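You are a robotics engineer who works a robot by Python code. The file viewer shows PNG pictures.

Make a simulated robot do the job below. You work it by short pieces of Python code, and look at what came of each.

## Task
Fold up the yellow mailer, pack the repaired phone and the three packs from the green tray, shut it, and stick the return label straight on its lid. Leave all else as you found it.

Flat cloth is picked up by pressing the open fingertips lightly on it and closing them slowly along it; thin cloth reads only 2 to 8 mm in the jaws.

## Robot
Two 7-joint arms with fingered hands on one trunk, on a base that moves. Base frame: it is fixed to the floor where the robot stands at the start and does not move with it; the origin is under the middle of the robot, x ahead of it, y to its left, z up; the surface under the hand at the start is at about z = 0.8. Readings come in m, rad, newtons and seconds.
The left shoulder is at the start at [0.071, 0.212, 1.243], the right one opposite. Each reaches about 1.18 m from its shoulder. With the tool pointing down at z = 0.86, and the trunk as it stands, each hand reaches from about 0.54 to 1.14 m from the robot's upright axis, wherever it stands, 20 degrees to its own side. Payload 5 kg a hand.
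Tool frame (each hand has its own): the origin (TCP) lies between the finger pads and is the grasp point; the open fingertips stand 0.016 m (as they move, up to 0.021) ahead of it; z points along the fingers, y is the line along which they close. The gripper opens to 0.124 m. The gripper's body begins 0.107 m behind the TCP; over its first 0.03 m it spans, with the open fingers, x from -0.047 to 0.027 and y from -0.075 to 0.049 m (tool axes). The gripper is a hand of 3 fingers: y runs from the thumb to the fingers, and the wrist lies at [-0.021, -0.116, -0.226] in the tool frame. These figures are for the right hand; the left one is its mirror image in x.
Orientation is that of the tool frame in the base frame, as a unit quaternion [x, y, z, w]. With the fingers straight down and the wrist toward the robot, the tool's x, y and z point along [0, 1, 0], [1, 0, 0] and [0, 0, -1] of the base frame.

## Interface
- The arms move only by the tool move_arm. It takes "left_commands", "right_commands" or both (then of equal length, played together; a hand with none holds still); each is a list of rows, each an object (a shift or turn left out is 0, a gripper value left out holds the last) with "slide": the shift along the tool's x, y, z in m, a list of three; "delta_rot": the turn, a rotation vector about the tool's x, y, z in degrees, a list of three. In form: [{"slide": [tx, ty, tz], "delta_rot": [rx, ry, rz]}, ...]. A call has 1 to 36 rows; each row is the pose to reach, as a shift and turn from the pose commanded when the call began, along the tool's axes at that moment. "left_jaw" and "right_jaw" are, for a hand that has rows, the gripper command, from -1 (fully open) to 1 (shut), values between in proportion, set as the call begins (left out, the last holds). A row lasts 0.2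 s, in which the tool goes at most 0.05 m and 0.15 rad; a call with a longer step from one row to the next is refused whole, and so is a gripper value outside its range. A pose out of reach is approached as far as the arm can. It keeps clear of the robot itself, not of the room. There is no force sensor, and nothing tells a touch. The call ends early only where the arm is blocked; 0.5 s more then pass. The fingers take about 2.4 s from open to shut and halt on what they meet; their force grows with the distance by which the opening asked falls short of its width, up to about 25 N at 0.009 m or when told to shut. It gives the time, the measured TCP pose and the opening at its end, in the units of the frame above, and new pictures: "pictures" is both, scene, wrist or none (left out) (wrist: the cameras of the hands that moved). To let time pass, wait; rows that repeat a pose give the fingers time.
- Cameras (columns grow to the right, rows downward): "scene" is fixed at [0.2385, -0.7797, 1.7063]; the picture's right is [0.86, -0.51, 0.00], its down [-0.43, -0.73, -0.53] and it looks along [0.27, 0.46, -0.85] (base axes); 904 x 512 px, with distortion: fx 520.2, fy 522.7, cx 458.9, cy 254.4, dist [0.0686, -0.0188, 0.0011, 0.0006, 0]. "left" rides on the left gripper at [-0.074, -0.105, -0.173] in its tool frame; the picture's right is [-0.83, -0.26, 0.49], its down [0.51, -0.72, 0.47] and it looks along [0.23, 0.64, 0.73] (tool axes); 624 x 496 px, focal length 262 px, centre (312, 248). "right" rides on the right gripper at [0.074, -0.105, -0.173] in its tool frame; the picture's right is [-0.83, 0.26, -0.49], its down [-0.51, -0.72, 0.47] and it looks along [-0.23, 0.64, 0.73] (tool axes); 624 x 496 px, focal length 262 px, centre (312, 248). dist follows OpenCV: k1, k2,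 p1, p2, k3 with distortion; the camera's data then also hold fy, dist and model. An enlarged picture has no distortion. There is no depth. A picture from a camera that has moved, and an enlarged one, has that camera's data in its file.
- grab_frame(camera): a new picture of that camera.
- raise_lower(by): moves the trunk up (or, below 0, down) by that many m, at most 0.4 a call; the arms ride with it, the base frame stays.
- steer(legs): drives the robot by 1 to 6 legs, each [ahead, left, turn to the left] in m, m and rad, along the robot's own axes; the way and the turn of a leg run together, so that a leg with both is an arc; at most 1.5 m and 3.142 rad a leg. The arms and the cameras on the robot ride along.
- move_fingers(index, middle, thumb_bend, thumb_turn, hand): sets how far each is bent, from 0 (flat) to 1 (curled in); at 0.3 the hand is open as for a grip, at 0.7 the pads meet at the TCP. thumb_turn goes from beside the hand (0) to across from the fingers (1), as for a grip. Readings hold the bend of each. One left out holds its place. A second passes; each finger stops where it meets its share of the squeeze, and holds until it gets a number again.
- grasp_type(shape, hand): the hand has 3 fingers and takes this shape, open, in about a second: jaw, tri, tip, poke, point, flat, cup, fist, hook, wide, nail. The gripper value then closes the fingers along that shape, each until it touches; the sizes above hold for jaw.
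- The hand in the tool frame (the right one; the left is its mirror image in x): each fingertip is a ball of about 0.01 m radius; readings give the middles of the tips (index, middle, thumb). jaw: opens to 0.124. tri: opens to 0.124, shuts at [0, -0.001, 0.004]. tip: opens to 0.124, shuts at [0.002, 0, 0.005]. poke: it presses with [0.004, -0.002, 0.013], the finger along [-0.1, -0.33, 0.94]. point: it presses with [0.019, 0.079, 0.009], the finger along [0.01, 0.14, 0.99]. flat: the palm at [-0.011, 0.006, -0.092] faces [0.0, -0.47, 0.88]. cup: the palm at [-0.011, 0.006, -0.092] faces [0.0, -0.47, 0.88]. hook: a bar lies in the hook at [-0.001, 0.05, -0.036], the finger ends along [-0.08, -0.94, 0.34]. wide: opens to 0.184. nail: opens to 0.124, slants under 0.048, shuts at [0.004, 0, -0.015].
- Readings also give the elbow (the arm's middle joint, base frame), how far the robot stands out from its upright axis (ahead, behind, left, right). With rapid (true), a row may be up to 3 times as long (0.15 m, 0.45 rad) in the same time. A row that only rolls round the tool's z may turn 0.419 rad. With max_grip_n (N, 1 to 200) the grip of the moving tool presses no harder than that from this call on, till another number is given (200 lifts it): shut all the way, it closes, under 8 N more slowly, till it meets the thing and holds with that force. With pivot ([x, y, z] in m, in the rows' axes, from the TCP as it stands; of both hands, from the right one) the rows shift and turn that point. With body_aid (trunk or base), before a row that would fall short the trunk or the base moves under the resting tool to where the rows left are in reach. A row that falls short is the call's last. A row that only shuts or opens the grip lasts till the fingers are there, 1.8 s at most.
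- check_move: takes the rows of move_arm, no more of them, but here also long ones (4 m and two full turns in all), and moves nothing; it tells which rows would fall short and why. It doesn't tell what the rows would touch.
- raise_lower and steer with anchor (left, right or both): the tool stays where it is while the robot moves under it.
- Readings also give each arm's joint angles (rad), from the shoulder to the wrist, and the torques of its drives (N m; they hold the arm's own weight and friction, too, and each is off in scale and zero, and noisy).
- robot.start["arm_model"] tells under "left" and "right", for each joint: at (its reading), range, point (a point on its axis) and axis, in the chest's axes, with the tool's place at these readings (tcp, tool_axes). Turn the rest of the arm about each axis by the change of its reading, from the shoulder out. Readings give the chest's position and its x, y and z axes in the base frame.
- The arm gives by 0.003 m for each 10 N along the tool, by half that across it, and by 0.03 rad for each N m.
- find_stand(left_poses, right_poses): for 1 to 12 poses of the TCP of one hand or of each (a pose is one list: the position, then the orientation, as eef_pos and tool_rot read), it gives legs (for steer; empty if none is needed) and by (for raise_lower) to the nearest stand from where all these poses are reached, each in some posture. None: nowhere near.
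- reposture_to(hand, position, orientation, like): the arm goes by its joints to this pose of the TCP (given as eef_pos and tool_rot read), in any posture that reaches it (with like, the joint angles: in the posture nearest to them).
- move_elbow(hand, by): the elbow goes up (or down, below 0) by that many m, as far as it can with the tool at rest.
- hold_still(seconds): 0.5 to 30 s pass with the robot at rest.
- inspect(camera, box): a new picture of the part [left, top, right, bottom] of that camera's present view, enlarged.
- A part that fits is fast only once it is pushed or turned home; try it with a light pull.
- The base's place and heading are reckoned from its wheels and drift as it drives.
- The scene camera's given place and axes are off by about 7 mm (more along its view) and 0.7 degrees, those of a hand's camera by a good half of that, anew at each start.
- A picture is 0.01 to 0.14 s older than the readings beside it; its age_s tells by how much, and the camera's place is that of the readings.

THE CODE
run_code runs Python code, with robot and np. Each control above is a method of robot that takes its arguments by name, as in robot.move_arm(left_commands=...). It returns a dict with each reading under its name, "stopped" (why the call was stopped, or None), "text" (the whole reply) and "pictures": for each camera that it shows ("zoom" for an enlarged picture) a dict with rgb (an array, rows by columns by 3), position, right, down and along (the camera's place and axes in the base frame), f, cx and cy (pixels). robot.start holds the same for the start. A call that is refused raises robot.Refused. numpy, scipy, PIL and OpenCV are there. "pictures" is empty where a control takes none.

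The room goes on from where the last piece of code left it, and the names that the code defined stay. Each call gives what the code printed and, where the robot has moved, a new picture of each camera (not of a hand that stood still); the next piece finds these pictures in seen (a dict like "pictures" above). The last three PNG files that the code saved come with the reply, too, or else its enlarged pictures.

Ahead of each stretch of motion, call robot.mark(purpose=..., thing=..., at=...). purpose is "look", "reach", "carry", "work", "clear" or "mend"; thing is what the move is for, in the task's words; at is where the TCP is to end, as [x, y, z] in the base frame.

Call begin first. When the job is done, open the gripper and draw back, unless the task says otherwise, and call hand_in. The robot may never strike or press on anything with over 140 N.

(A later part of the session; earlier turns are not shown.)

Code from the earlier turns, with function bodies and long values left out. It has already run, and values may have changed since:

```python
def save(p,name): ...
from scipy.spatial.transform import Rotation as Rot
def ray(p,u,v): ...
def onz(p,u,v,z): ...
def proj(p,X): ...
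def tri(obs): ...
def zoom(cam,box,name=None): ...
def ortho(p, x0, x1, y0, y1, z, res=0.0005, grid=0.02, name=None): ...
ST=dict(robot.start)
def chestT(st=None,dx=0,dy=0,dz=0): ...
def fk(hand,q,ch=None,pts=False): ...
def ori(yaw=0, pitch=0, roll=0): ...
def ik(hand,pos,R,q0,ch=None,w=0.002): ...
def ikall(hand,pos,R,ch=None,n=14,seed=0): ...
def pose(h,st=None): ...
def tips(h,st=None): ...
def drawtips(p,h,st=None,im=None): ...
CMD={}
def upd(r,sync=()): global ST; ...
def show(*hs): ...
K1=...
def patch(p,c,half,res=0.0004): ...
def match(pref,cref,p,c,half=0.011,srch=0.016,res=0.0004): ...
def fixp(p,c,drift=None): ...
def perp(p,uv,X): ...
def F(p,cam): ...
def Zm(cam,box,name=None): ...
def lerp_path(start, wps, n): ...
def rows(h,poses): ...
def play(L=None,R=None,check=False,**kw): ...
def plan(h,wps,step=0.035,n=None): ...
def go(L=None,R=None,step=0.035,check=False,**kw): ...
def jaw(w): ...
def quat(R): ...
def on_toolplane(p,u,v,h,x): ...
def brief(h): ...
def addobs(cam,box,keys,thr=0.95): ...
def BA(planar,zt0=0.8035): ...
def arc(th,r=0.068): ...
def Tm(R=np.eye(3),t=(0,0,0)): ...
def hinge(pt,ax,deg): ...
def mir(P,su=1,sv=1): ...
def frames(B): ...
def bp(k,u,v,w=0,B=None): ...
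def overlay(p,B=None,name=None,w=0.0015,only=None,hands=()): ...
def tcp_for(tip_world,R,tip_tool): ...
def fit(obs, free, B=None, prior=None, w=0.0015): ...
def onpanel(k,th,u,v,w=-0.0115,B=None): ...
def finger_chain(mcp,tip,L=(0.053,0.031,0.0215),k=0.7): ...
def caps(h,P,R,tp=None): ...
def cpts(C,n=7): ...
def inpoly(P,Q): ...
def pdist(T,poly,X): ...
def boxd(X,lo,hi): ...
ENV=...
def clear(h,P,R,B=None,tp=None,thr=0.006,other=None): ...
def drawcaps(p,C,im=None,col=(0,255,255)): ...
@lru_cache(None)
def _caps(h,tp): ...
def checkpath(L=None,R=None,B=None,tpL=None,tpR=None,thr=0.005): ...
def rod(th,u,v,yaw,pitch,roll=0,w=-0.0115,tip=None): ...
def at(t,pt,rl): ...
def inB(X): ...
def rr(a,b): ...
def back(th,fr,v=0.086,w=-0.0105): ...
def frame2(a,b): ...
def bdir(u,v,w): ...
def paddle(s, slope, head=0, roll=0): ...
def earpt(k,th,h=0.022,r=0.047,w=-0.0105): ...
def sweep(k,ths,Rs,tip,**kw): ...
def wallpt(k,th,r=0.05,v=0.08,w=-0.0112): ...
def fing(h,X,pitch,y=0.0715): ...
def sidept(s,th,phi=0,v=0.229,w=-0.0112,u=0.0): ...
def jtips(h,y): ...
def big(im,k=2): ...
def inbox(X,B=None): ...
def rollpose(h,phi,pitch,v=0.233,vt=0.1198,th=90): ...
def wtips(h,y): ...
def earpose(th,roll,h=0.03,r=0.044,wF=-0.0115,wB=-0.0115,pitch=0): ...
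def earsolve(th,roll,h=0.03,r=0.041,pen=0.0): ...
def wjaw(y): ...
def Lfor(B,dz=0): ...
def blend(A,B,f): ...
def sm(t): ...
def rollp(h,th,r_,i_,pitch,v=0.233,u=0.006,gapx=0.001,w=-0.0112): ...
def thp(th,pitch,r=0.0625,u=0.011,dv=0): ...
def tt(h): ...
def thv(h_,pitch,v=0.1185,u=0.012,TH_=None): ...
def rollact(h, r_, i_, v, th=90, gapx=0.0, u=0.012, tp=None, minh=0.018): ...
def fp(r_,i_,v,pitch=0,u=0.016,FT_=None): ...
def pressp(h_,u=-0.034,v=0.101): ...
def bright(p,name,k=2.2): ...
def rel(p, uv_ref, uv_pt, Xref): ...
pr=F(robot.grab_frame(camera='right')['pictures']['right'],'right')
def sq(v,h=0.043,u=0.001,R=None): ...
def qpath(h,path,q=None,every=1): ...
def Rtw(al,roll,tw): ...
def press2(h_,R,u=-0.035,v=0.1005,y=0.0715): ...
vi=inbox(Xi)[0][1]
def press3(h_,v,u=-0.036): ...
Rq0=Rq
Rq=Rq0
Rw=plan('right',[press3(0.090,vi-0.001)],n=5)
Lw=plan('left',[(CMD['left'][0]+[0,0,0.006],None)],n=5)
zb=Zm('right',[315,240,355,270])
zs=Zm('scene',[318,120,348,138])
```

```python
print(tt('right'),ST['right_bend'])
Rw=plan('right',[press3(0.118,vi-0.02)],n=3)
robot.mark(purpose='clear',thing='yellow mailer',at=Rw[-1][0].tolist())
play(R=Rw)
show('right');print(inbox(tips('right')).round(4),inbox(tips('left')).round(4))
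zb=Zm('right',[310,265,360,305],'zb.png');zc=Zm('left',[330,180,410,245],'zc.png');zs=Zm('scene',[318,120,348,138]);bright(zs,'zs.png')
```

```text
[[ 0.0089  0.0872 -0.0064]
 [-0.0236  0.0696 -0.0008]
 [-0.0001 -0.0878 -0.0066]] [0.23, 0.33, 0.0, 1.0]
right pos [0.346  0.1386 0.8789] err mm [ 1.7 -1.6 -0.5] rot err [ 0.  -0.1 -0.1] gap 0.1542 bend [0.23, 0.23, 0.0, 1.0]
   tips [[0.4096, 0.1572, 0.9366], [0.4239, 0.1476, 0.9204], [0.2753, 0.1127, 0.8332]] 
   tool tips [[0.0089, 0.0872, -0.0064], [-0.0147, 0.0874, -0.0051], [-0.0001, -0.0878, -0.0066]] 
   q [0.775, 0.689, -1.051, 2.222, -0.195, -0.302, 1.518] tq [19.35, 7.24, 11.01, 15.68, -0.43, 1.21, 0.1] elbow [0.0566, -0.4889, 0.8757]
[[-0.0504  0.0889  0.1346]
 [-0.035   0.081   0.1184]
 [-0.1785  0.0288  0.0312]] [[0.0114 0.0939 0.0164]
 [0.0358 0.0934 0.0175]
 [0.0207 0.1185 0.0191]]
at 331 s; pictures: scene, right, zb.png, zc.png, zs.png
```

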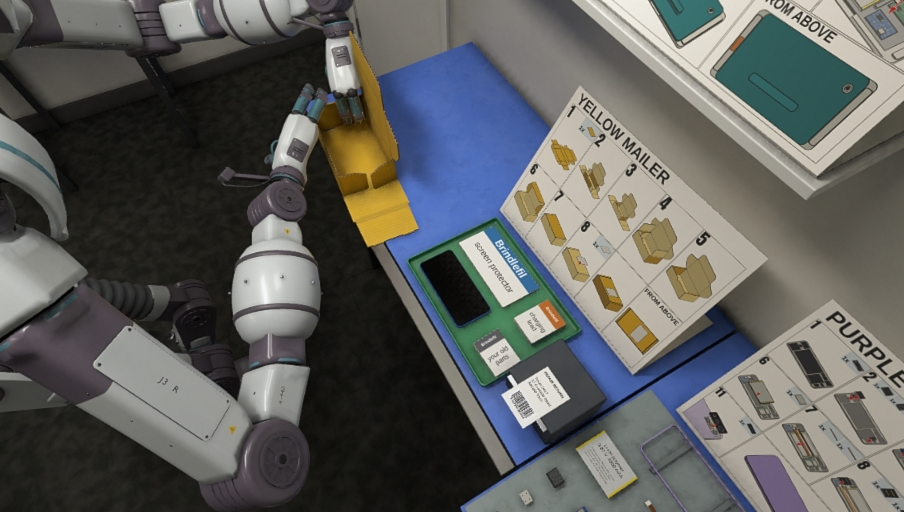

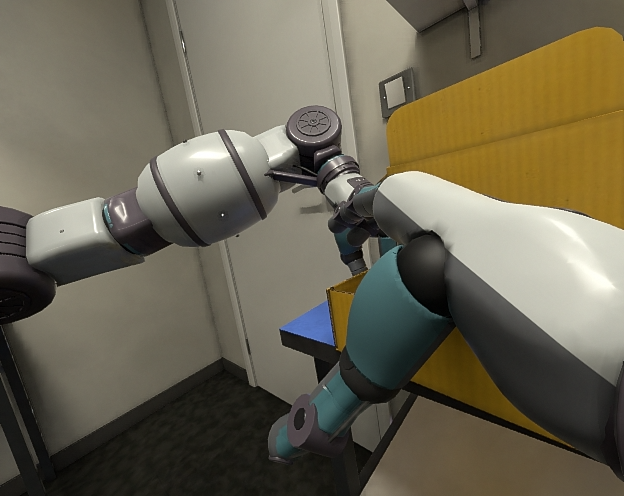

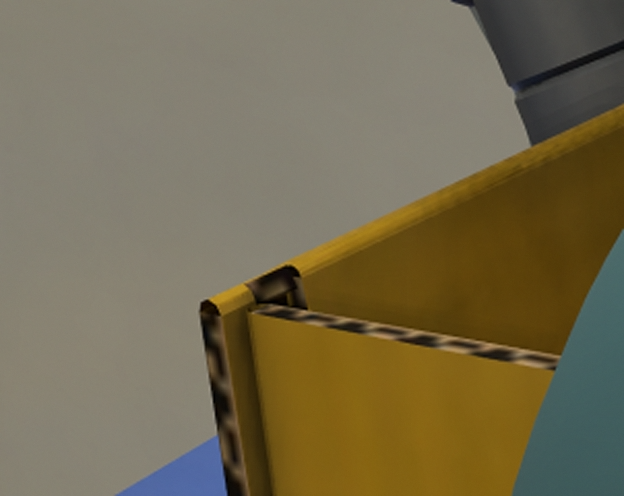

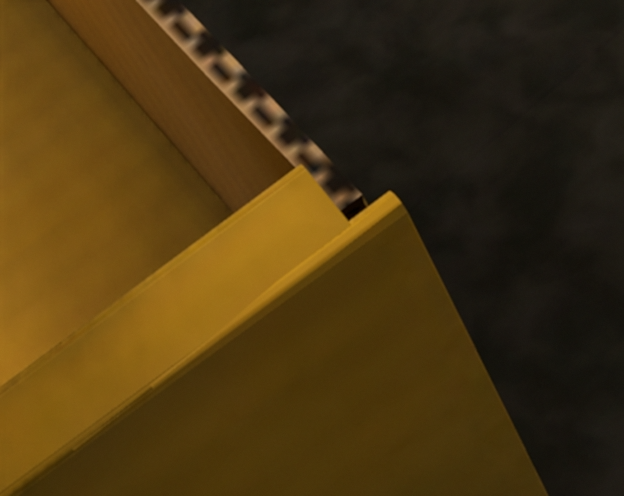

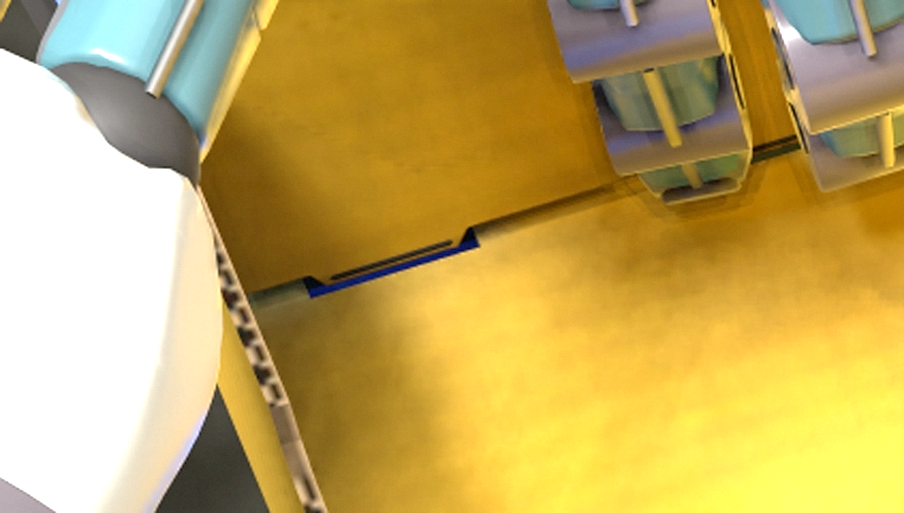

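```python
Xi,r_=tri([(zb,293,277),(zc,302,171)]);Xo,r2=tri([(zb,252,293),(zc,351,226)]);Xt,r3=tri([(zb,209,311),(zc,396,199)]);print(inbox([Xt,Xo,Xi]).round(4),r_,r2,r3)
zs=Zm('scene',[326,126,338,133]);bright(zs,'zs.png',2.5)
print(zs['f'])
```

```text
[[-0.0634  0.1069  0.0673]
 [-0.059   0.1063  0.0674]
 [-0.059   0.1005  0.0698]] [0.0002, 0.0002] [0.0002, 0.0002] [0.0001, 0.0001]
8394.3
at 331 s; pictures: zs.png
```

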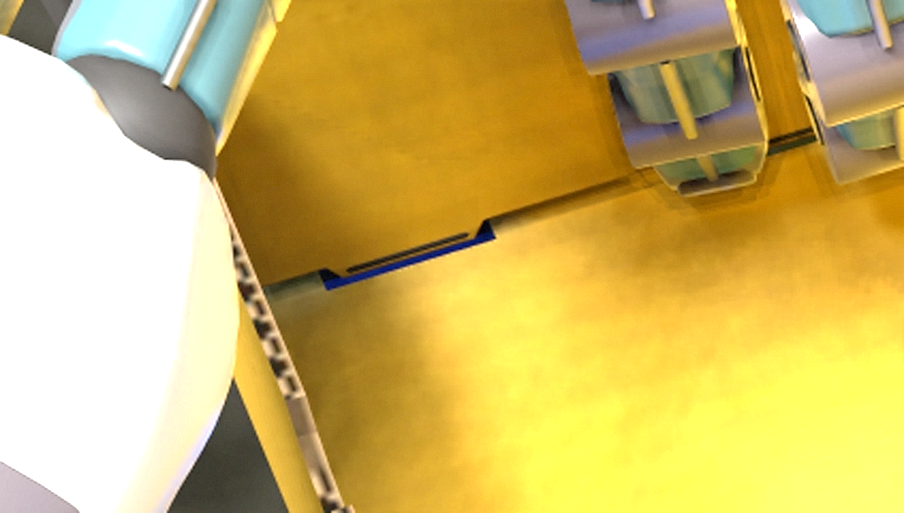

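```python
print(ENV)
ps=F(robot.grab_frame(camera='scene')['pictures']['scene'],'scene'); pr2=F(robot.grab_frame(camera='right')['pictures']['right'],'right')
zs2=Zm('scene',[320,190,480,330],'a.png'); save(pr,'b.png'); save(pr2,'c.png')
```

```text
{'table': ([0.404, -1.5, 0.772], [0.887, 0.275, 0.8005]), 'wall': ([0.887, -2, 0], [2, 2, 3]), 'shelf': ([0.68, -0.7, 1.16], [0.9, 0.3, 1.4]), 'printer': ([0.455, -0.672, 0.8], [0.59, -0.553, 0.875]), 'tray': ([0.42, -0.545, 0.8], [0.635, -0.25, 0.82]), 'label': ([0.425, -0.64, 0.87], [0.53, -0.57, 0.88]), 'card': ([0.655, -0.66, 0.8], [0.845, -0.237, 1.07])}
at 331 s; pictures: a.png, b.png, c.png
```

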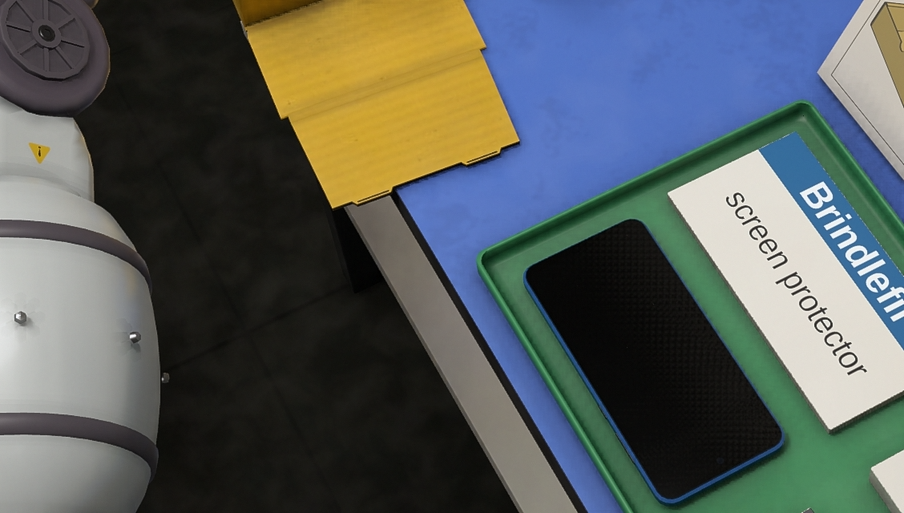

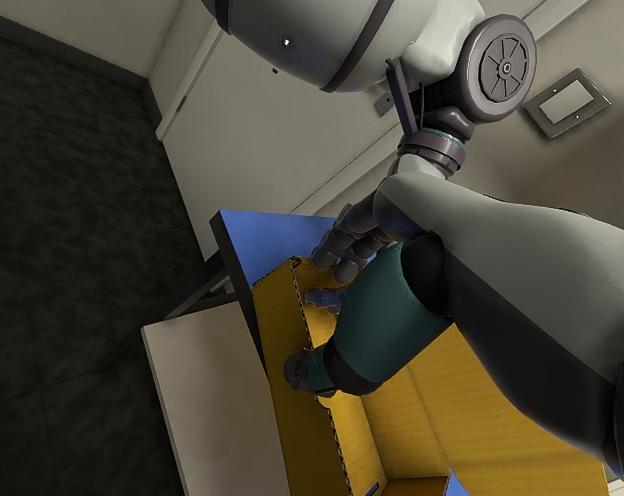

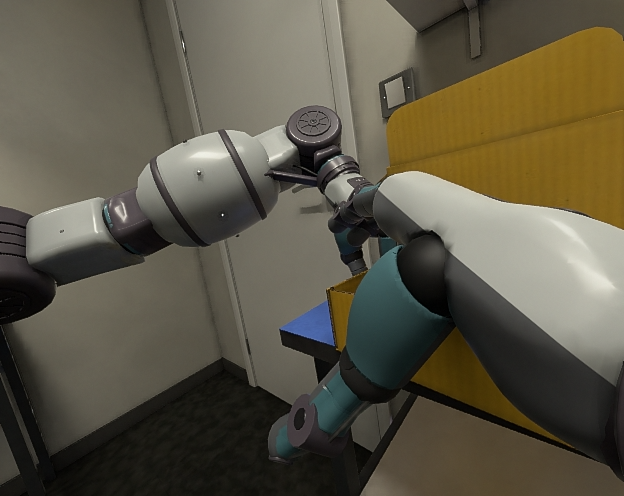

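```python
sb=K1['s_blank']
X,r_=tri([(pr,143,326),(sb,172,1107-718)]);print(X,r_)
for z in (X[2],):
    print([onz(pr,*uv,z).round(3) for uv in[(143,326),(186,495),(237,301)]],[onz(zs2,*uv,z).round(3) for uv in[(343,207),(515,511)]],[onz(pr2,*uv,z).round(3) for uv in[(417,397),(360,495)]])
```

```text
[0.4321 0.2481 0.462 ] [0.004, 0.004]
[array([0.428, 0.247, 0.462]), array([ 0.422, -0.034,  0.462]), array([0.64 , 0.244, 0.462])] [array([0.424, 0.043, 0.462]), array([ 0.419, -0.247,  0.462])] [array([0.745, 0.249, 0.462]), array([0.482, 0.249, 0.462])]
at 331 s; pictures: none, as the robot has not moved
```

```python
zs3=Zm('scene',[300,70,430,200],'a.png');zl2=Zm('left',[220,80,440,300],'c.png')
obs=[(zs2,'oR',-0.063,-0.1765,283,118),(zs2,'oR',0.063,-0.1765,486,47),(zs2,'iR',-0.0555,-0.2485,334,208),(zs2,'iR',0.0555,-0.2485,520,142),(zc,'oL',-0.063,0.1765,396,199,0),(zb,'oL',-0.063,0.1765,209,311,0),(zs,'base',-0.045,0.0987,327,290),(zs,'base',-0.02,0.0987,495,238)]
B1=fit(obs,['x','y','yaw','iR'])
overlay(zs3,B1,'a.png',w=0,only=['base','B','F','oL','eBR','eFR','oR']);overlay(zl2,B1,'c.png',w=0,only=['base','F','oL','eBR','eFR','oR','iR']);overlay(zs2,B1,'b.png',only=['oR','iR'])
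```

```text
{'x': 0.4498, 'y': 0.0612, 'yaw': -6.2268, 'iR': -0.0295} res mm [1.6 1.3 0.4 0.3 2.3 1.8 0.1 0.7]
at 331 s; pictures: a.png, c.png, b.png
```

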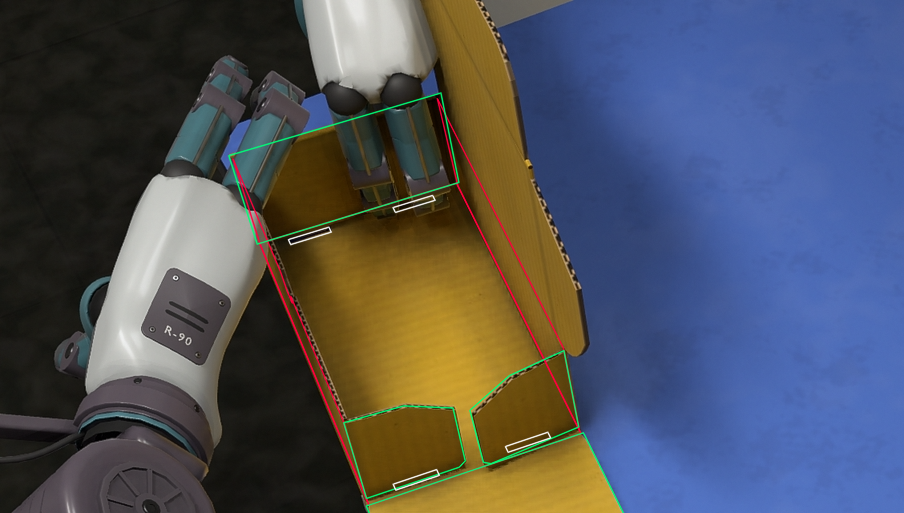

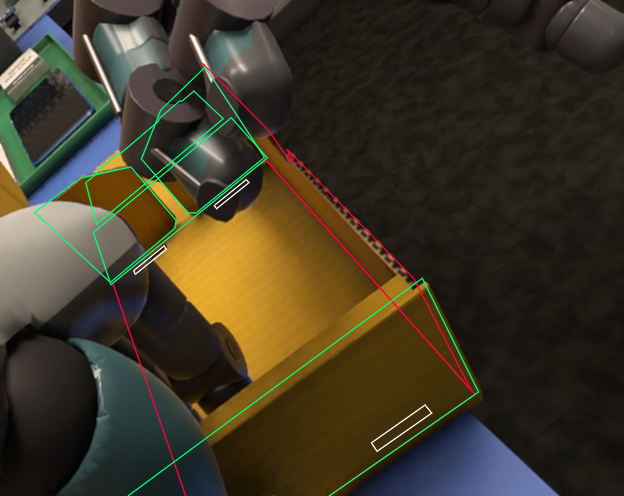

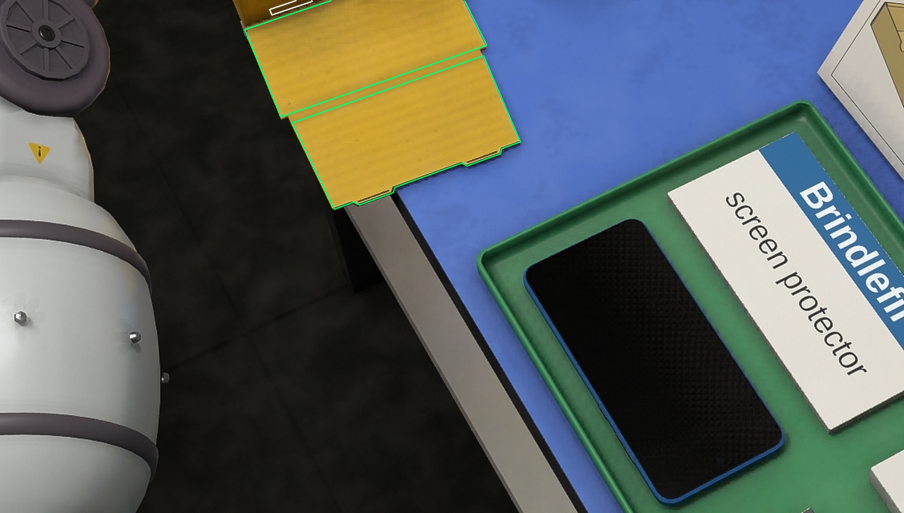

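```python
BOX={**B1,'rL':67.5,'iL':112.5,'iR':0,'eBR':87};Y=BOX['yaw']
def fr(X,pitch,y=0.0715,dl=0):
    R=ori(Y+90-dl,pitch);return (tcp_for(X,R,[-0.0035,y,0.0045]),R)
w=[fr(bp('base',-0.105,0.0,0.115),64,dl=4)[0:1]+(Rtw(0,62,58),),fr(bp('base',-0.125,-0.17,0.04),68,dl=8),fr(bp('base',-0.095,-0.25,-0.024),68,dl=10),fr(bp('base',-0.048,-0.245,-0.024),68,dl=10)]
w[0]=(tcp_for(bp('base',-0.10,0.0,0.115),w[0][1],[-0.0035,0.08,0]),w[0][1])
Rw=plan('right',w,step=0.036);print(len(Rw))
for i,(P,R) in enumerate(Rw):
    o=clear('right',P,R,BOX,wtips('right',max(0.0715,0.088-0.005*i)),0.007,caps('left',*pose('left'),tt('left')))
    if o: print(i,o)
q=qpath('right',Rw,every=4)
TH_=[0,12,25,40,55,70,82,90]
lift=[];Bs=[]
for th in TH_:
    f=th/90;pitch=np.interp(th,[0,25,55,90],[68,63,54,45]);u=np.interp(th,[0,12,40,70,90],[-0.046,-0.045,-0.03,-0.016,-0.012]);dl=np.interp(th,[0,25,70],[10,8,0]);v=np.interp(th,[0,55,90],[0.240,0.226,0.222])
    lift.append(fr(sidept(-1,th,0,v,u=u),pitch,dl=dl));Bs.append({**BOX,'oR':th,'rR':0,'iR':0})
for (P,R),B_ in zip(lift,Bs): print(B_['oR'],clear('right',P,R,B_,wtips('right',0.0715),0.007))
qpath('right',lift,q,every=2);play(R=Rw,check=True);
```

```text
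13
12 {'mid3~table': 6.3}
0 [ 0.74  0.74 -1.03  2.22 -0.23 -0.2   1.5 ] 0.0
4 [ 0.43  0.87 -0.7   2.11 -0.3   0.42  1.25] 0.0
8 [ 0.29  0.89 -0.49  1.78 -0.27  1.01  0.9 ] 0.0
12 [ 0.43  0.83 -0.51  1.52 -0.27  1.18  0.93] 0.0
0 {'idx2~iR': 2.7, 'idx3~iR': -0.4, 'mid2~iR': 2.4, 'mid3~iR': -1.2, 'mid3~table': 3.7}
12 {'idx2~iR': 2.9, 'idx3~iR': -0.9, 'mid2~iR': 3.2, 'mid3~iR': -0.1}
25 {'idx2~iR': 4.0, 'idx3~iR': -1.3, 'mid2~iR': 5.4, 'mid3~iR': 0.1}
40 {'idx3~iR': -1.4, 'mid3~iR': 0.1, 'wrist2~table': -1.8, 'wrist2~tray': 5.7}
55 {'idx3~iR': -1.2, 'mid3~iR': -0.3, 'th2~table': 4.1, 'th3~table': 2.9}
70 {'idx3~iR': -0.9, 'mid3~iR': -0.9, 'th3~table': -10.0}
82 {'idx3~iR': -0.9, 'mid3~iR': -0.9, 'th3~table': -1.6}
90 {'idx3~iR': -1.0, 'mid3~iR': -1.0, 'th3~table': 3.7}
0 [ 0.43  0.84 -0.51  1.55 -0.27  1.15  0.94] 0.0
2 [ 0.46  0.95 -0.51  1.71 -0.29  1.02  1.05] 0.0
4 [ 0.65  1.03 -0.62  1.83 -0.44  0.89  1.29] 0.0
6 [ 0.84  1.03 -0.75  1.9  -0.62  0.8   1.52] 0.0
7 [ 0.89  1.03 -0.8   1.92 -0.68  0.76  1.58] 0.0
every row is in reach
right fingertips at the last pose, as now bent (base frame): [[0.363, -0.178, 0.795], [0.386, -0.184, 0.795], [0.353, -0.244, 0.633]]
at 331 s; pictures: scene
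```

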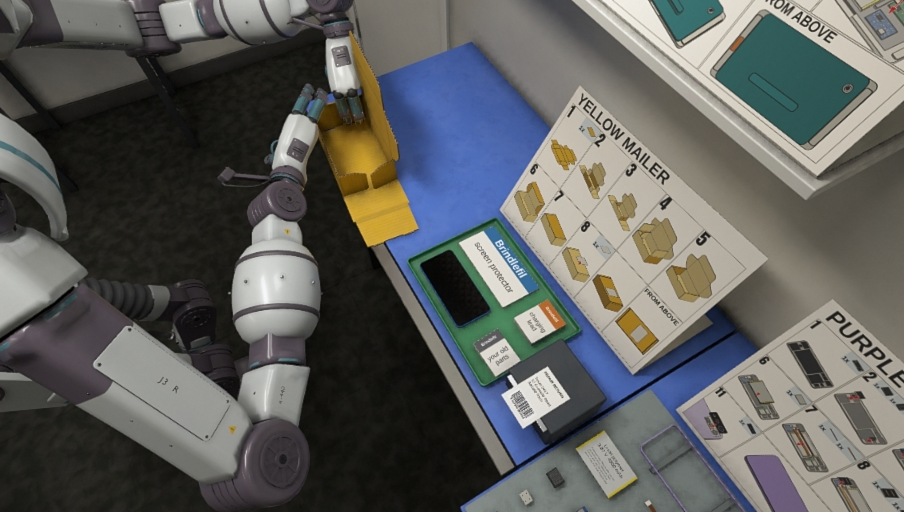

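```python
yl=0.06
lift=[];Bs=[]
for th in [0,10,20,30,40,50,60,70,80,90]:
    pitch=np.interp(th,[0,25,55,90],[68,60,49,42]);u=np.interp(th,[0,40,60,75,90],[-0.047,-0.042,-0.036,-0.022,-0.012]);dl=np.interp(th,[0,40,80],[10,9,0]);v=np.interp(th,[0,55,90],[0.240,0.227,0.222])
    lift.append(fr(sidept(-1,th,0,v,u=u),pitch,yl,dl));Bs.append({**BOX,'oR':th,'rR':0,'iR':0})
for (P,R),B_ in zip(lift,Bs): print(B_['oR'],clear('right',P,R,B_,wtips('right',yl),0.008))
w=[w[0],fr(bp('base',-0.125,-0.17,0.04),68,yl,8),fr(bp('base',-0.095,-0.25,-0.028),68,yl,10),fr(bp('base',-0.05,-0.245,-0.028),68,yl,10)]
Rw=plan('right',w,step=0.034);print(len(Rw))
for i,(P,R) in enumerate(Rw):
    o=clear('right',P,R,BOX,wtips('right',max(yl,0.088-0.005*i)),0.007,caps('left',*pose('left'),tt('left')))
    if o: print(i,o)
PL,RL=CMD['left'];print(PL,pose('left')[0])
RL2=RL@Rot.from_euler('x',4.5,degrees=True).as_matrix()
print(inbox(PL+RL2@[0.016,0.068,0.005]),inbox(PL+RL@[0.016,0.068,0.005]),ik('left',PL,RL2,ST['left_joint angles']))
```

```text
0 {'idx2~iR': -3.0, 'idx3~iR': -4.7, 'mid2~iR': -4.2, 'mid3~iR': -6.8, 'mid3~table': 4.7}
10 {'idx2~iR': -4.4, 'idx3~iR': -5.0, 'mid2~iR': -4.8, 'mid3~iR': -5.6}
20 {'idx2~iR': -5.2, 'idx3~iR': -5.1, 'mid2~iR': -4.6, 'mid3~iR': -4.4}
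30 {'idx2~iR': -5.1, 'idx3~iR': -4.3, 'mid2~iR': -3.5, 'mid3~iR': -2.5}
40 {'idx2~iR': -4.0, 'idx3~iR': -2.8, 'mid2~iR': -1.7, 'mid3~iR': -0.5}
50 {'idx2~iR': -1.7, 'idx3~iR': -1.8, 'mid2~iR': 0.5, 'mid3~iR': 0.4}
60 {'idx2~iR': 1.2, 'idx3~iR': -1.6, 'mid2~iR': 2.9, 'mid3~iR': 0.1}
70 {'idx2~iR': 4.5, 'idx3~iR': -1.3, 'mid2~iR': 5.4, 'mid3~iR': -0.4}
80 {'idx2~iR': 7.6, 'idx3~iR': -0.9, 'mid2~iR': 7.6, 'mid3~iR': -0.9}
90 {'idx3~iR': -0.9, 'mid3~iR': -0.9}
13
[0.4843 0.1637 0.8227] [0.4826 0.1642 0.8237]
[[0.0309 0.0368 0.0104]] [[0.0308 0.0362 0.0157]] (array([ 1.1029,  0.6954, -0.6593,  1.7881,  1.4401, -1.5871, -1.0479]), np.float64(1.5887083615000002e-06))
at 331 s; pictures: none, as the robot has not moved
```

```python
Lw=plan('left',[(PL+[0,0,-0.002],RL2)],n=4)
robot.mark(purpose='reach',thing='yellow mailer',at=Rw[-1][0].tolist())
play(L=Lw,R=Rw,right_jaw=wjaw(yl),max_grip_n=20)
upd(robot.move_fingers(middle=0.33,hand='left'))
show();print(inbox(tips('right')).round(4),inbox(tips('left')).round(4))
zs3=Zm('scene',[300,70,460,260]);overlay(zs3,BOX,'a.png',w=0,only=['base','F','oL','oR','iR'],hands=('right',));zs=Zm('scene',[318,120,348,138]);bright(zs,'zs.png')
```

```text
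left pos [0.4853 0.1622 0.823 ] err mm [ 1.  -1.5  2.3] rot err [-0.3  0.1  0.6] gap 0.0108 bend [0.68, 0.55, 0.67, 1.0]
   tips [[0.4737, 0.1532, 0.8174], [0.494, 0.1281, 0.8136], [0.4869, 0.1757, 0.821]] 
   tool tips [[-0.0094, 0.0117, 0.0048], [0.016, 0.032, 0.0071], [-0.0014, -0.0133, 0.003]] 
   q [1.101, 0.693, -0.658, 1.787, 1.442, -1.581, -1.042] tq [32.73, 5.49, 9.42, 8.72, 1.01, 0.81, -0.34] elbow [0.1743, 0.5001, 0.9519]
right pos [ 0.3641 -0.2007  0.7191] err mm [ 1.4  0.9 -1. ] rot err [ 0.1 -0.3 -0.2] gap 0.1005 bend [0.38, 0.38, 0.37, 0.98]
   tips [[0.3629, -0.1727, 0.7721], [0.3857, -0.1795, 0.772], [0.3598, -0.2192, 0.6617]] 
   tool tips [[0.0088, 0.0591, 0.005], [-0.015, 0.0589, 0.0049], [-0.0008, -0.0603, 0.0037]] 
   q [0.408, 0.812, -0.475, 1.531, -0.302, 1.171, 0.953] tq [15.8, 23.91, 12.06, 12.08, 1.38, 0.86, 0.41] elbow [-0.0654, -0.5484, 0.9001]
[[-0.061  -0.2419 -0.0299]
 [-0.0376 -0.2463 -0.03  ]
 [-0.0591 -0.2885 -0.1403]] [[0.0137 0.0941 0.0154]
 [0.0367 0.0713 0.0116]
 [0.0245 0.1178 0.019 ]]
at 335 s; pictures: scene, right, left, a.png, zs.png
```

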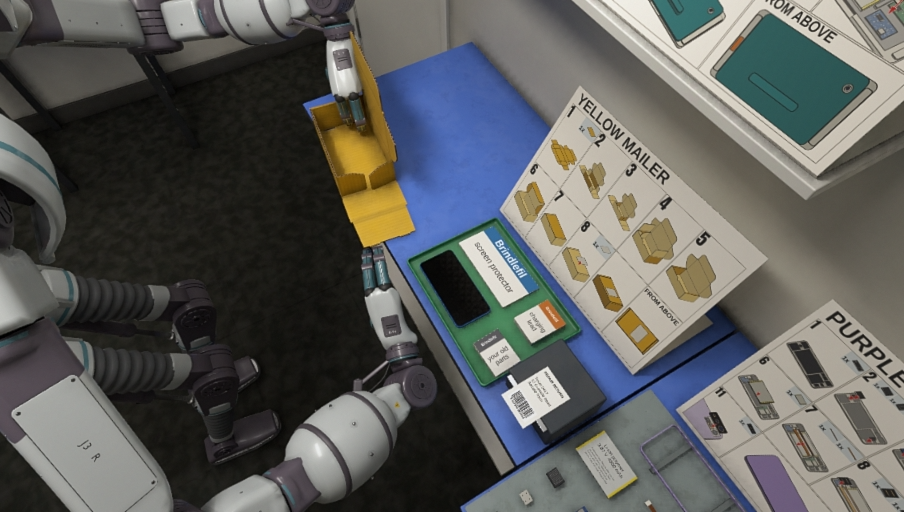

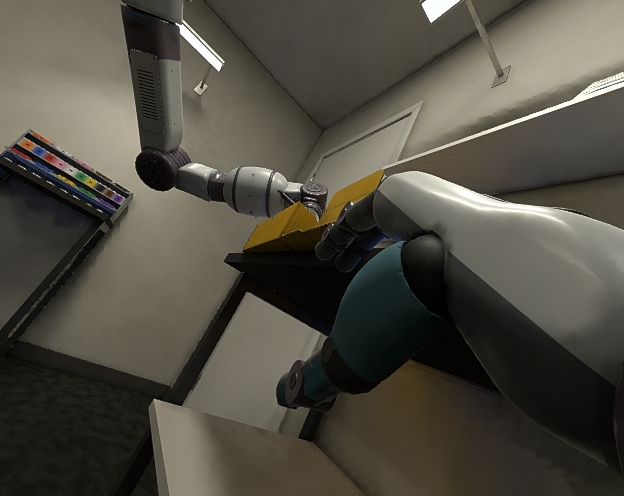

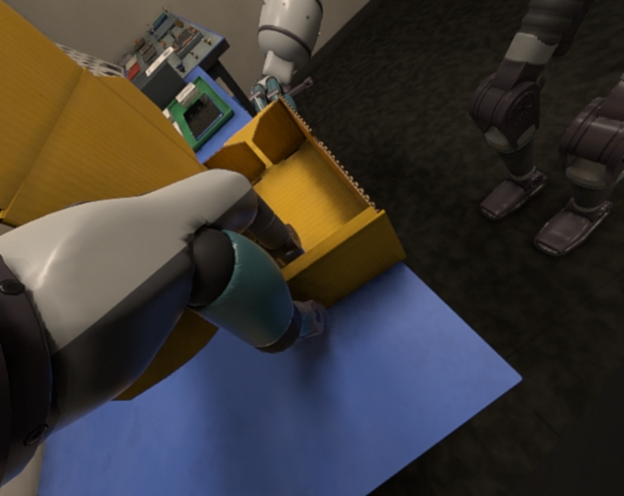

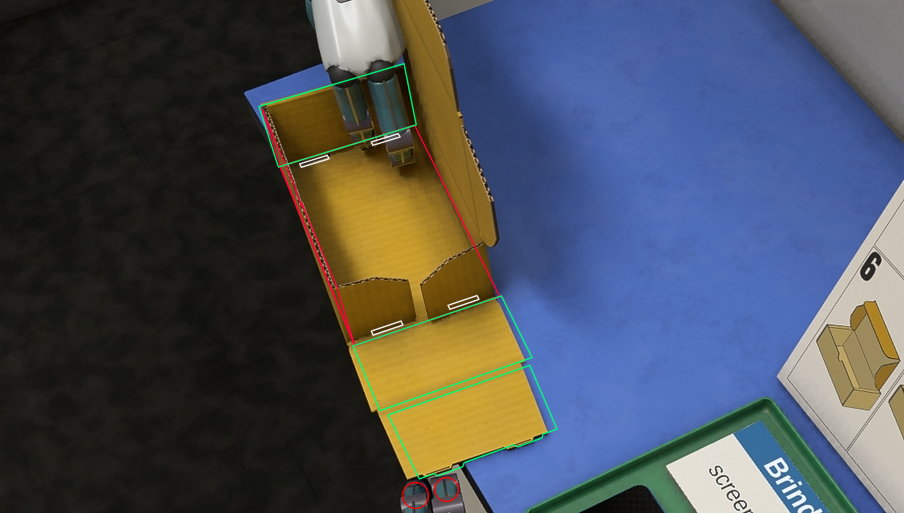

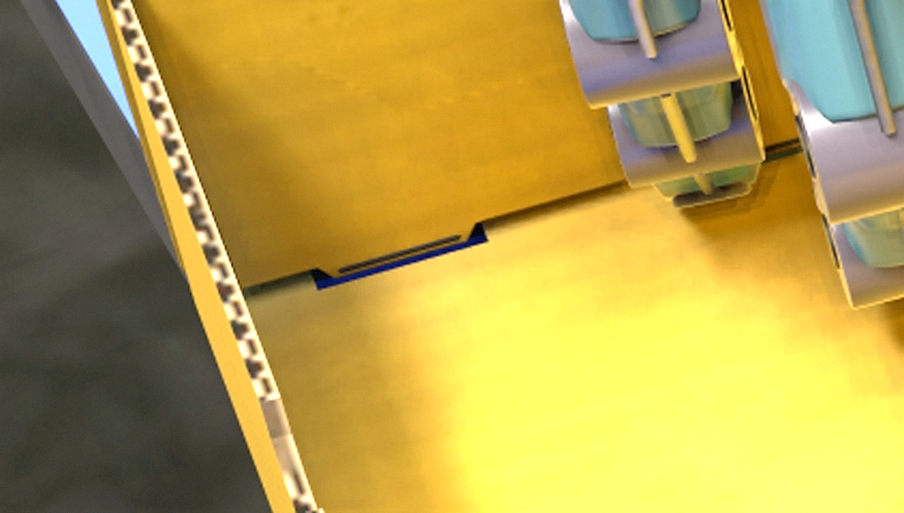

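```python
obs=[(zs3,'oR',-0.063,-0.1765,372,411),(zs3,'iR',-0.0555,-0.2485,408,479),(zs3,'iR',0.0555,-0.2485,548,433),(zs,'base',-0.045,0.0987,317,290),(zs,'base',-0.02,0.0987,487,240)]
BOX=fit(obs,['x','y','yaw']);Y=BOX['yaw']
lift=[];Bs=[]
for th in [0,10,20,30,40,50,60]:
    pitch=np.interp(th,[0,25,55,90],[68,60,49,42]);u=np.interp(th,[0,40,60,75,90],[-0.043,-0.039,-0.034,-0.022,-0.012]);dl=np.interp(th,[0,40,80],[9,8,0]);v=np.interp(th,[0,55,90],[0.240,0.227,0.222])
    lift.append(fr(sidept(-1,th,0,v,u=u),pitch,yl,dl));Bs.append({**BOX,'oR':th,'rR':0,'iR':0})
for (P,R),B_ in zip(lift,Bs): 
    o={k:v for k,v in clear('right',P,R,B_,wtips('right',yl),0.006).items() if 'iR' not in k}
    if o: print(B_['oR'],o)
Lw=plan('left',[(CMD['left'][0]+[0,0,-0.004],None)],n=2)
robot.mark(purpose='work',thing='yellow mailer',at=lift[-1][0].tolist())
play(L=Lw,R=lift)
show();print(inbox(tips('right')).round(4),inbox(tips('left')).round(4))
zs3=Zm('scene',[300,70,460,260]);overlay(zs3,{**BOX,'oR':50,'rR':12,'iR':12},'a.png',w=0,only=['base','F','oL','oR','iR'],hands=('right',));zl2=Zm('left',[190,50,400,260],'c.png')
```

```text
{'x': 0.4488, 'y': 0.0609, 'yaw': -7.7716} res mm [0.8 0.5 0.3 0.5 0.5]
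left pos [0.4852 0.1623 0.823 ] err mm [ 0.9 -1.4  6.3] rot err [-0.8 -0.1  0.4] gap 0.0108 bend [0.67, 0.51, 0.66, 1.0]
   tips [[0.4732, 0.1528, 0.8164], [0.4912, 0.1235, 0.8137], [0.4875, 0.1741, 0.8222]] 
   tool tips [[-0.0096, 0.0123, 0.0058], [0.0144, 0.037, 0.007], [-0.0004, -0.0119, 0.0016]] 
   q [1.096, 0.695, -0.653, 1.787, 1.445, -1.576, -1.045] tq [28.53, 6.71, 9.46, 6.77, 1.0, 0.18, -0.46] elbow [0.1734, 0.5018, 0.9532]
right pos [ 0.3807 -0.1523  0.8551] err mm [ 1.8 -0.9 -2.6] rot err [-0.2 -0.3 -0.3] gap 0.101 bend [0.38, 0.37, 0.37, 0.98]
   tips [[0.381, -0.108, 0.8955], [0.4054, -0.113, 0.8966], [0.3738, -0.1894, 0.8079]] 
   tool tips [[0.0088, 0.0591, 0.005], [-0.0162, 0.06, 0.0045], [-0.0008, -0.0603, 0.0037]] 
   q [0.632, 1.115, -0.625, 1.981, -0.522, 0.716, 1.391] tq [19.67, 26.33, 15.66, 10.77, 1.45, 0.49, 0.23] elbow [-0.013, -0.6292, 1.0217]
[[-0.0444 -0.1765  0.0935]
 [-0.0195 -0.1781  0.0946]
 [-0.0404 -0.2581  0.0059]] [[0.0118 0.0944 0.0144]
 [0.0335 0.0678 0.0117]
 [0.023  0.1174 0.0202]]
at 337 s; pictures: scene, right, a.png, c.png
```

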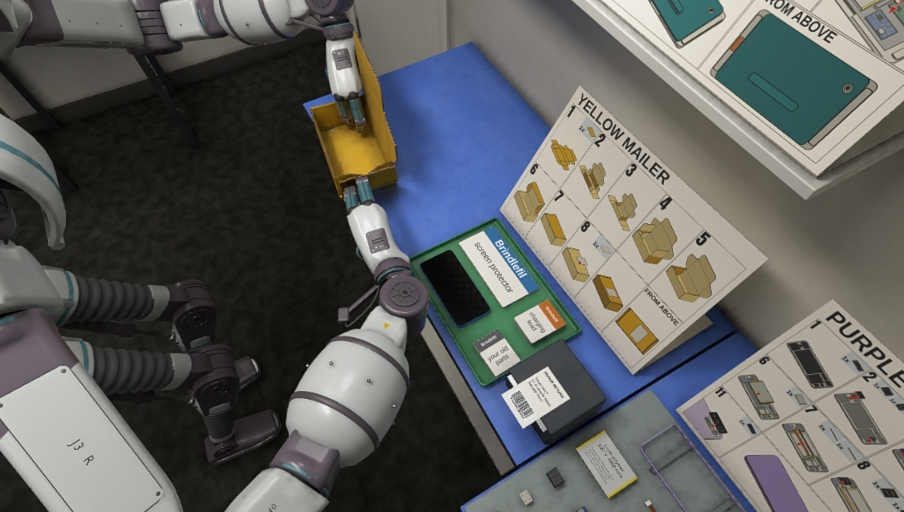

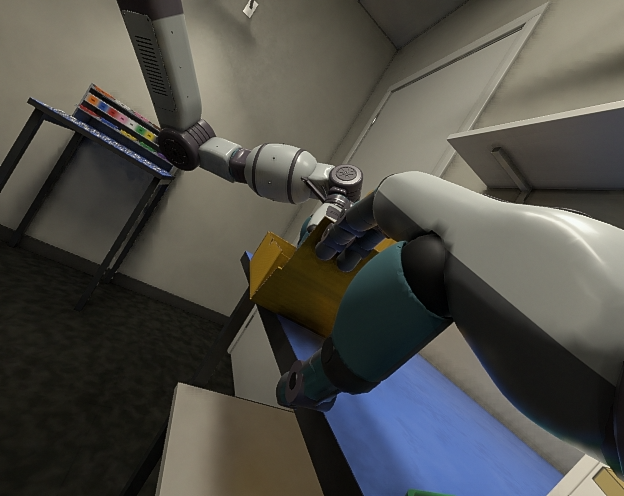

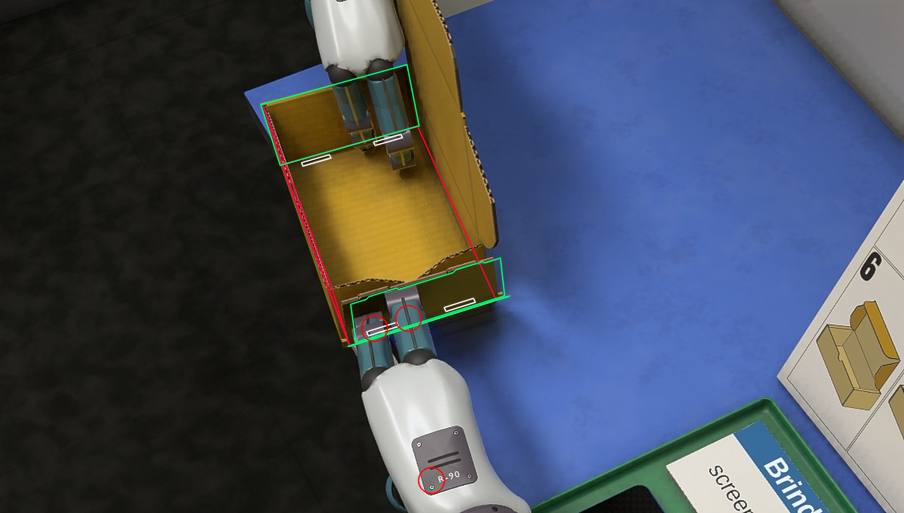

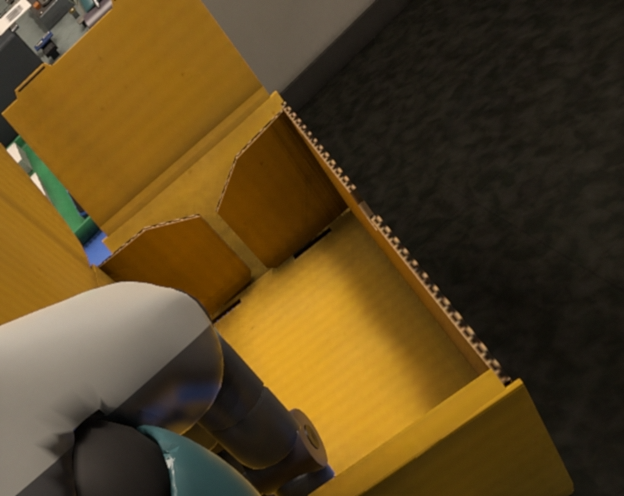

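```python
zl2=Zm('left',[60,20,320,230]);zs3=Zm('scene',[335,90,425,205])
Bt={**BOX,'oR':52,'rR':11,'iR':11}
overlay(zl2,Bt,'c.png',w=0,only=['B','lid','dR','oR','iR','eBR']);overlay(zs3,Bt,'a.png',w=0,only=['B','lid','dR','oR','iR','eBR'])
```

```text
at 337 s; pictures: c.png, a.png
```

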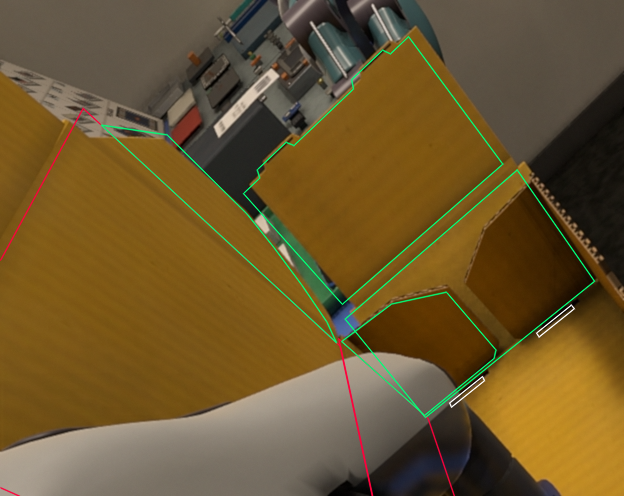

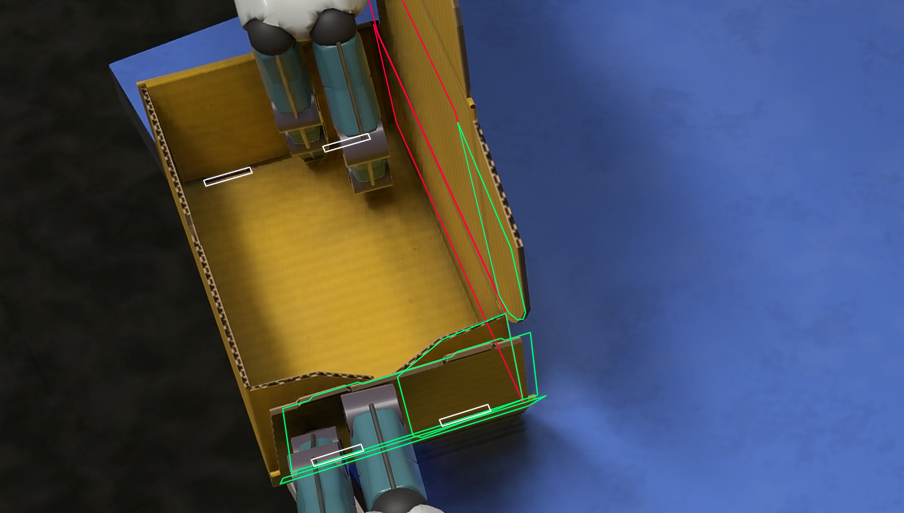

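```python
obs=[(zl2,'iR',-0.0555,-0.2485,416,27,0),(zl2,'iR',0.0555,-0.2485,250,187,0),(zl2,'oR',-0.063,-0.1765,524,162,0),(zl2,'lid',0.2485,-0.0975,68,122,0.0015),(zl2,'B',0.1295,-0.105,341,342,0),(zl2,'F',-0.1295,-0.105,531,175,0),
(zs3,'iR',-0.0555,-0.2485,272,410,0),(zs3,'iR',0.0555,-0.2485,520,338,0),(zs3,'lid',0.2485,-0.0975,472,101,0),(zs3,'oR',-0.063,-0.1765,272,478,0),(zs3,'F',-0.1295,-0.105,249,388,0),(zs3,'oL',-0.063,0.1765,139,84,0),(zs3,'base',-0.045,0.0987,204,184)]
B1=fit(obs,['x','y','yaw','B','lid','oR','iR','F'],Bt)
print('dust flap u at its tip',inbox(bp('dR',0.181,-0.156,0.0015,B1),B1),inbox(bp('dR',0.15,-0.131,0.0015,B1),B1),inbox(bp('lid',0.2,-0.0975,0.0015,B1),B1))
```

```text
{'x': 0.4469, 'y': 0.0614, 'yaw': -8.7053, 'B': 88.107, 'lid': 0.8207, 'oR': 52.4941, 'iR': 9.3632, 'F': 91.0859} res mm [1.  0.6 1.3 0.6 2.7 0.7 0.5 0.4 2.9 0.3 1.2 2.1 0.7]
dust flap u at its tip [[ 0.064  -0.156   0.1195]] [[ 0.0631 -0.131   0.0885]] [[ 0.0636 -0.0975  0.1385]]
at 337 s; pictures: none, as the robot has not moved
```

```python
BOX={**B1};Y=BOX['yaw']
TPR=np.array([[0.0088,0.05,0.005],[-0.016,0.05,0.005],[-0.0005,-0.015,0.004]])
def rp(th,phi,v,pitch,u,tp=None,dl=0,fr_=0.6):
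    tp=TPR if tp is None else tp
    B={**BOX,'oR':th,'rR':min(95,fr_*phi),'iR':phi-min(95,fr_*phi)};X=bp('iR',u,-v,-0.0108,B);R=ori(Y+90-dl,pitch)
    P=tcp_for(X,R,tp[:2].mean(0));return (P,R),B
SEQ=[(60,21,0.226,47,-0.029,3),(70,22,0.225,44,-0.022,2),(79,23,0.224,42,-0.016,0),(87,26,0.223,39,-0.010,0),(90,36,0.223,34,-0.006,0),(90,50,0.223,28,-0.004,0),(90,65,0.224,22,-0.004,0),(90,80,0.225,16,-0.004,0),(90,94,0.227,11,-0.004,0)]
A=[rp(a,b,c,d,e,dl=f) for a,b,c,d,e,f in SEQ]
for ((P,R),B_) in A:
    print(B_['oR'],B_['rR']+B_['iR'],inbox(P+TPR@R.T).round(4)[[0,2]].tolist(),{k:v for k,v in clear('right',P,R,B_,TPR,0.007,caps('left',*pose('left'),tt('left'))).items() if not k.endswith('3~iR')})
qpath('right',[a[0] for a in A],every=2);
```

```text
60 21.0 [[-0.0414, -0.1607, 0.1067], [-0.0345, -0.2062, 0.0599]] {'idx2~iR': 4.5, 'mid2~iR': 5.8}
70 22.0 [[-0.0344, -0.1408, 0.1136], [-0.0268, -0.1885, 0.0692]] {}
79 23.0 [[-0.0284, -0.1224, 0.1166], [-0.0191, -0.1714, 0.0738]] {}
87 26.0 [[-0.0224, -0.104, 0.1163], [-0.0131, -0.1551, 0.0762]] {}
90 36.0 [[-0.0184, -0.0903, 0.1138], [-0.0091, -0.1448, 0.0782]] {}
90 50.0 [[-0.0164, -0.0806, 0.1086], [-0.0071, -0.1384, 0.079]] {}
90 65.0 [[-0.0164, -0.0708, 0.1012], [-0.0071, -0.1315, 0.0777]] {}
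90 80.0 [[-0.0164, -0.0632, 0.0913], [-0.0071, -0.1259, 0.0743]] {'th3~oR': 6.9, 'th3~rR': 6.9}
90 94.0 [[-0.0164, -0.0574, 0.0803], [-0.0071, -0.1214, 0.0689]] {'th3~oR': 1.6, 'th3~rR': 1.6}
0 [ 0.7   1.12 -0.67  2.03 -0.57  0.66  1.48] 0.0
2 [ 0.92  1.08 -0.82  2.03 -0.76  0.65  1.71] 0.0
4 [ 1.12  1.05 -0.99  2.05 -1.03  0.61  2.02] 0.0
6 [ 1.31  1.01 -1.13  2.09 -1.39  0.68  2.42] 0.0
8 [ 1.42  0.93 -1.21  2.09 -1.62  0.84  2.68] 0.0
at 337 s; pictures: none, as the robot has not moved
```

```python
def tb(hth,pitch,vth=-0.118,u=-0.007,tp=None):
    tp=TPR if tp is None else tp
    R=ori(Y+90,pitch);return (tcp_for(bp('base',u,vth,hth),R,tp[2]),R)
def phi_of(X,r_=90):
    x=inbox(X)[0];hv=-0.1075+0.0065*np.sin(np.radians(r_));hh=0.069+0.0065*np.cos(np.radians(r_))
    a=np.array([x[1]-hv,x[2]-hh]);L=np.linalg.norm(a);return round(90-np.degrees(np.arctan2(a[1],a[0]))+np.degrees(np.arcsin(0.0108/L)),1),round(np.sqrt(L*L-0.0108**2),4)
Bp=[tb(0.060,12,-0.1195),tb(0.052,9,-0.1185),tb(0.044,6,-0.1175),tb(0.037,3,-0.117)]
for P,R in Bp: print(phi_of(P+R@TPR[:2].mean(0)),clear('right',P,R,{**BOX,'oR':90,'rR':90,'iR':30},TPR,0.006,caps('left',*pose('left'),tt('left'))))
qpath('right',[a[0] for a in A]+Bp,every=3)
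play(R=[a[0] for a in A]+Bp,check=True);
```

```text
(np.float64(99.3), np.float64(0.0441)) {'th3~eFR': 4.0, 'th3~oR': -0.3, 'th3~rR': 2.4}
(np.float64(112.6), np.float64(0.0463)) {'th3~eFR': 1.2, 'th3~eBR': 4.6, 'th3~oR': -1.3, 'th3~rR': 4.3, 'idx3~iR': 4.9, 'mid3~iR': 4.9}
(np.float64(123.7), np.float64(0.0508)) {'th3~eFR': 0.2, 'th3~eBR': 3.8, 'th2~oR': 4.9, 'th3~oR': -2.3, 'th2~rR': 4.9, 'th3~rR': 5.2, 'idx3~iR': -4.3, 'mid3~iR': -4.3}
(np.float64(132.0), np.float64(0.0562)) {'th3~eFR': -0.3, 'th3~eBR': 3.3, 'th2~oR': 3.0, 'th3~oR': -2.8, 'th2~rR': 3.7, 'th3~rR': 5.4, 'idx3~iR': -10.7, 'mid3~iR': -10.7}
0 [ 0.7   1.12 -0.67  2.03 -0.57  0.66  1.48] 0.0
3 [ 1.01  1.06 -0.9   2.04 -0.87  0.62  1.84] 0.0
6 [ 1.31  1.01 -1.13  2.09 -1.39  0.68  2.42] 0.0
9 [ 1.4   0.93 -1.21  2.08 -1.61  0.81  2.65] 0.0
12 [ 1.45  0.87 -1.27  2.06 -1.75  0.94  2.78] 0.0
every row is in reach
right fingertips at the last pose, as now bent (base frame): [[0.425, 0.021, 0.841], [0.449, 0.018, 0.841], [0.415, -0.099, 0.836]]
at 337 s; pictures: scene
```

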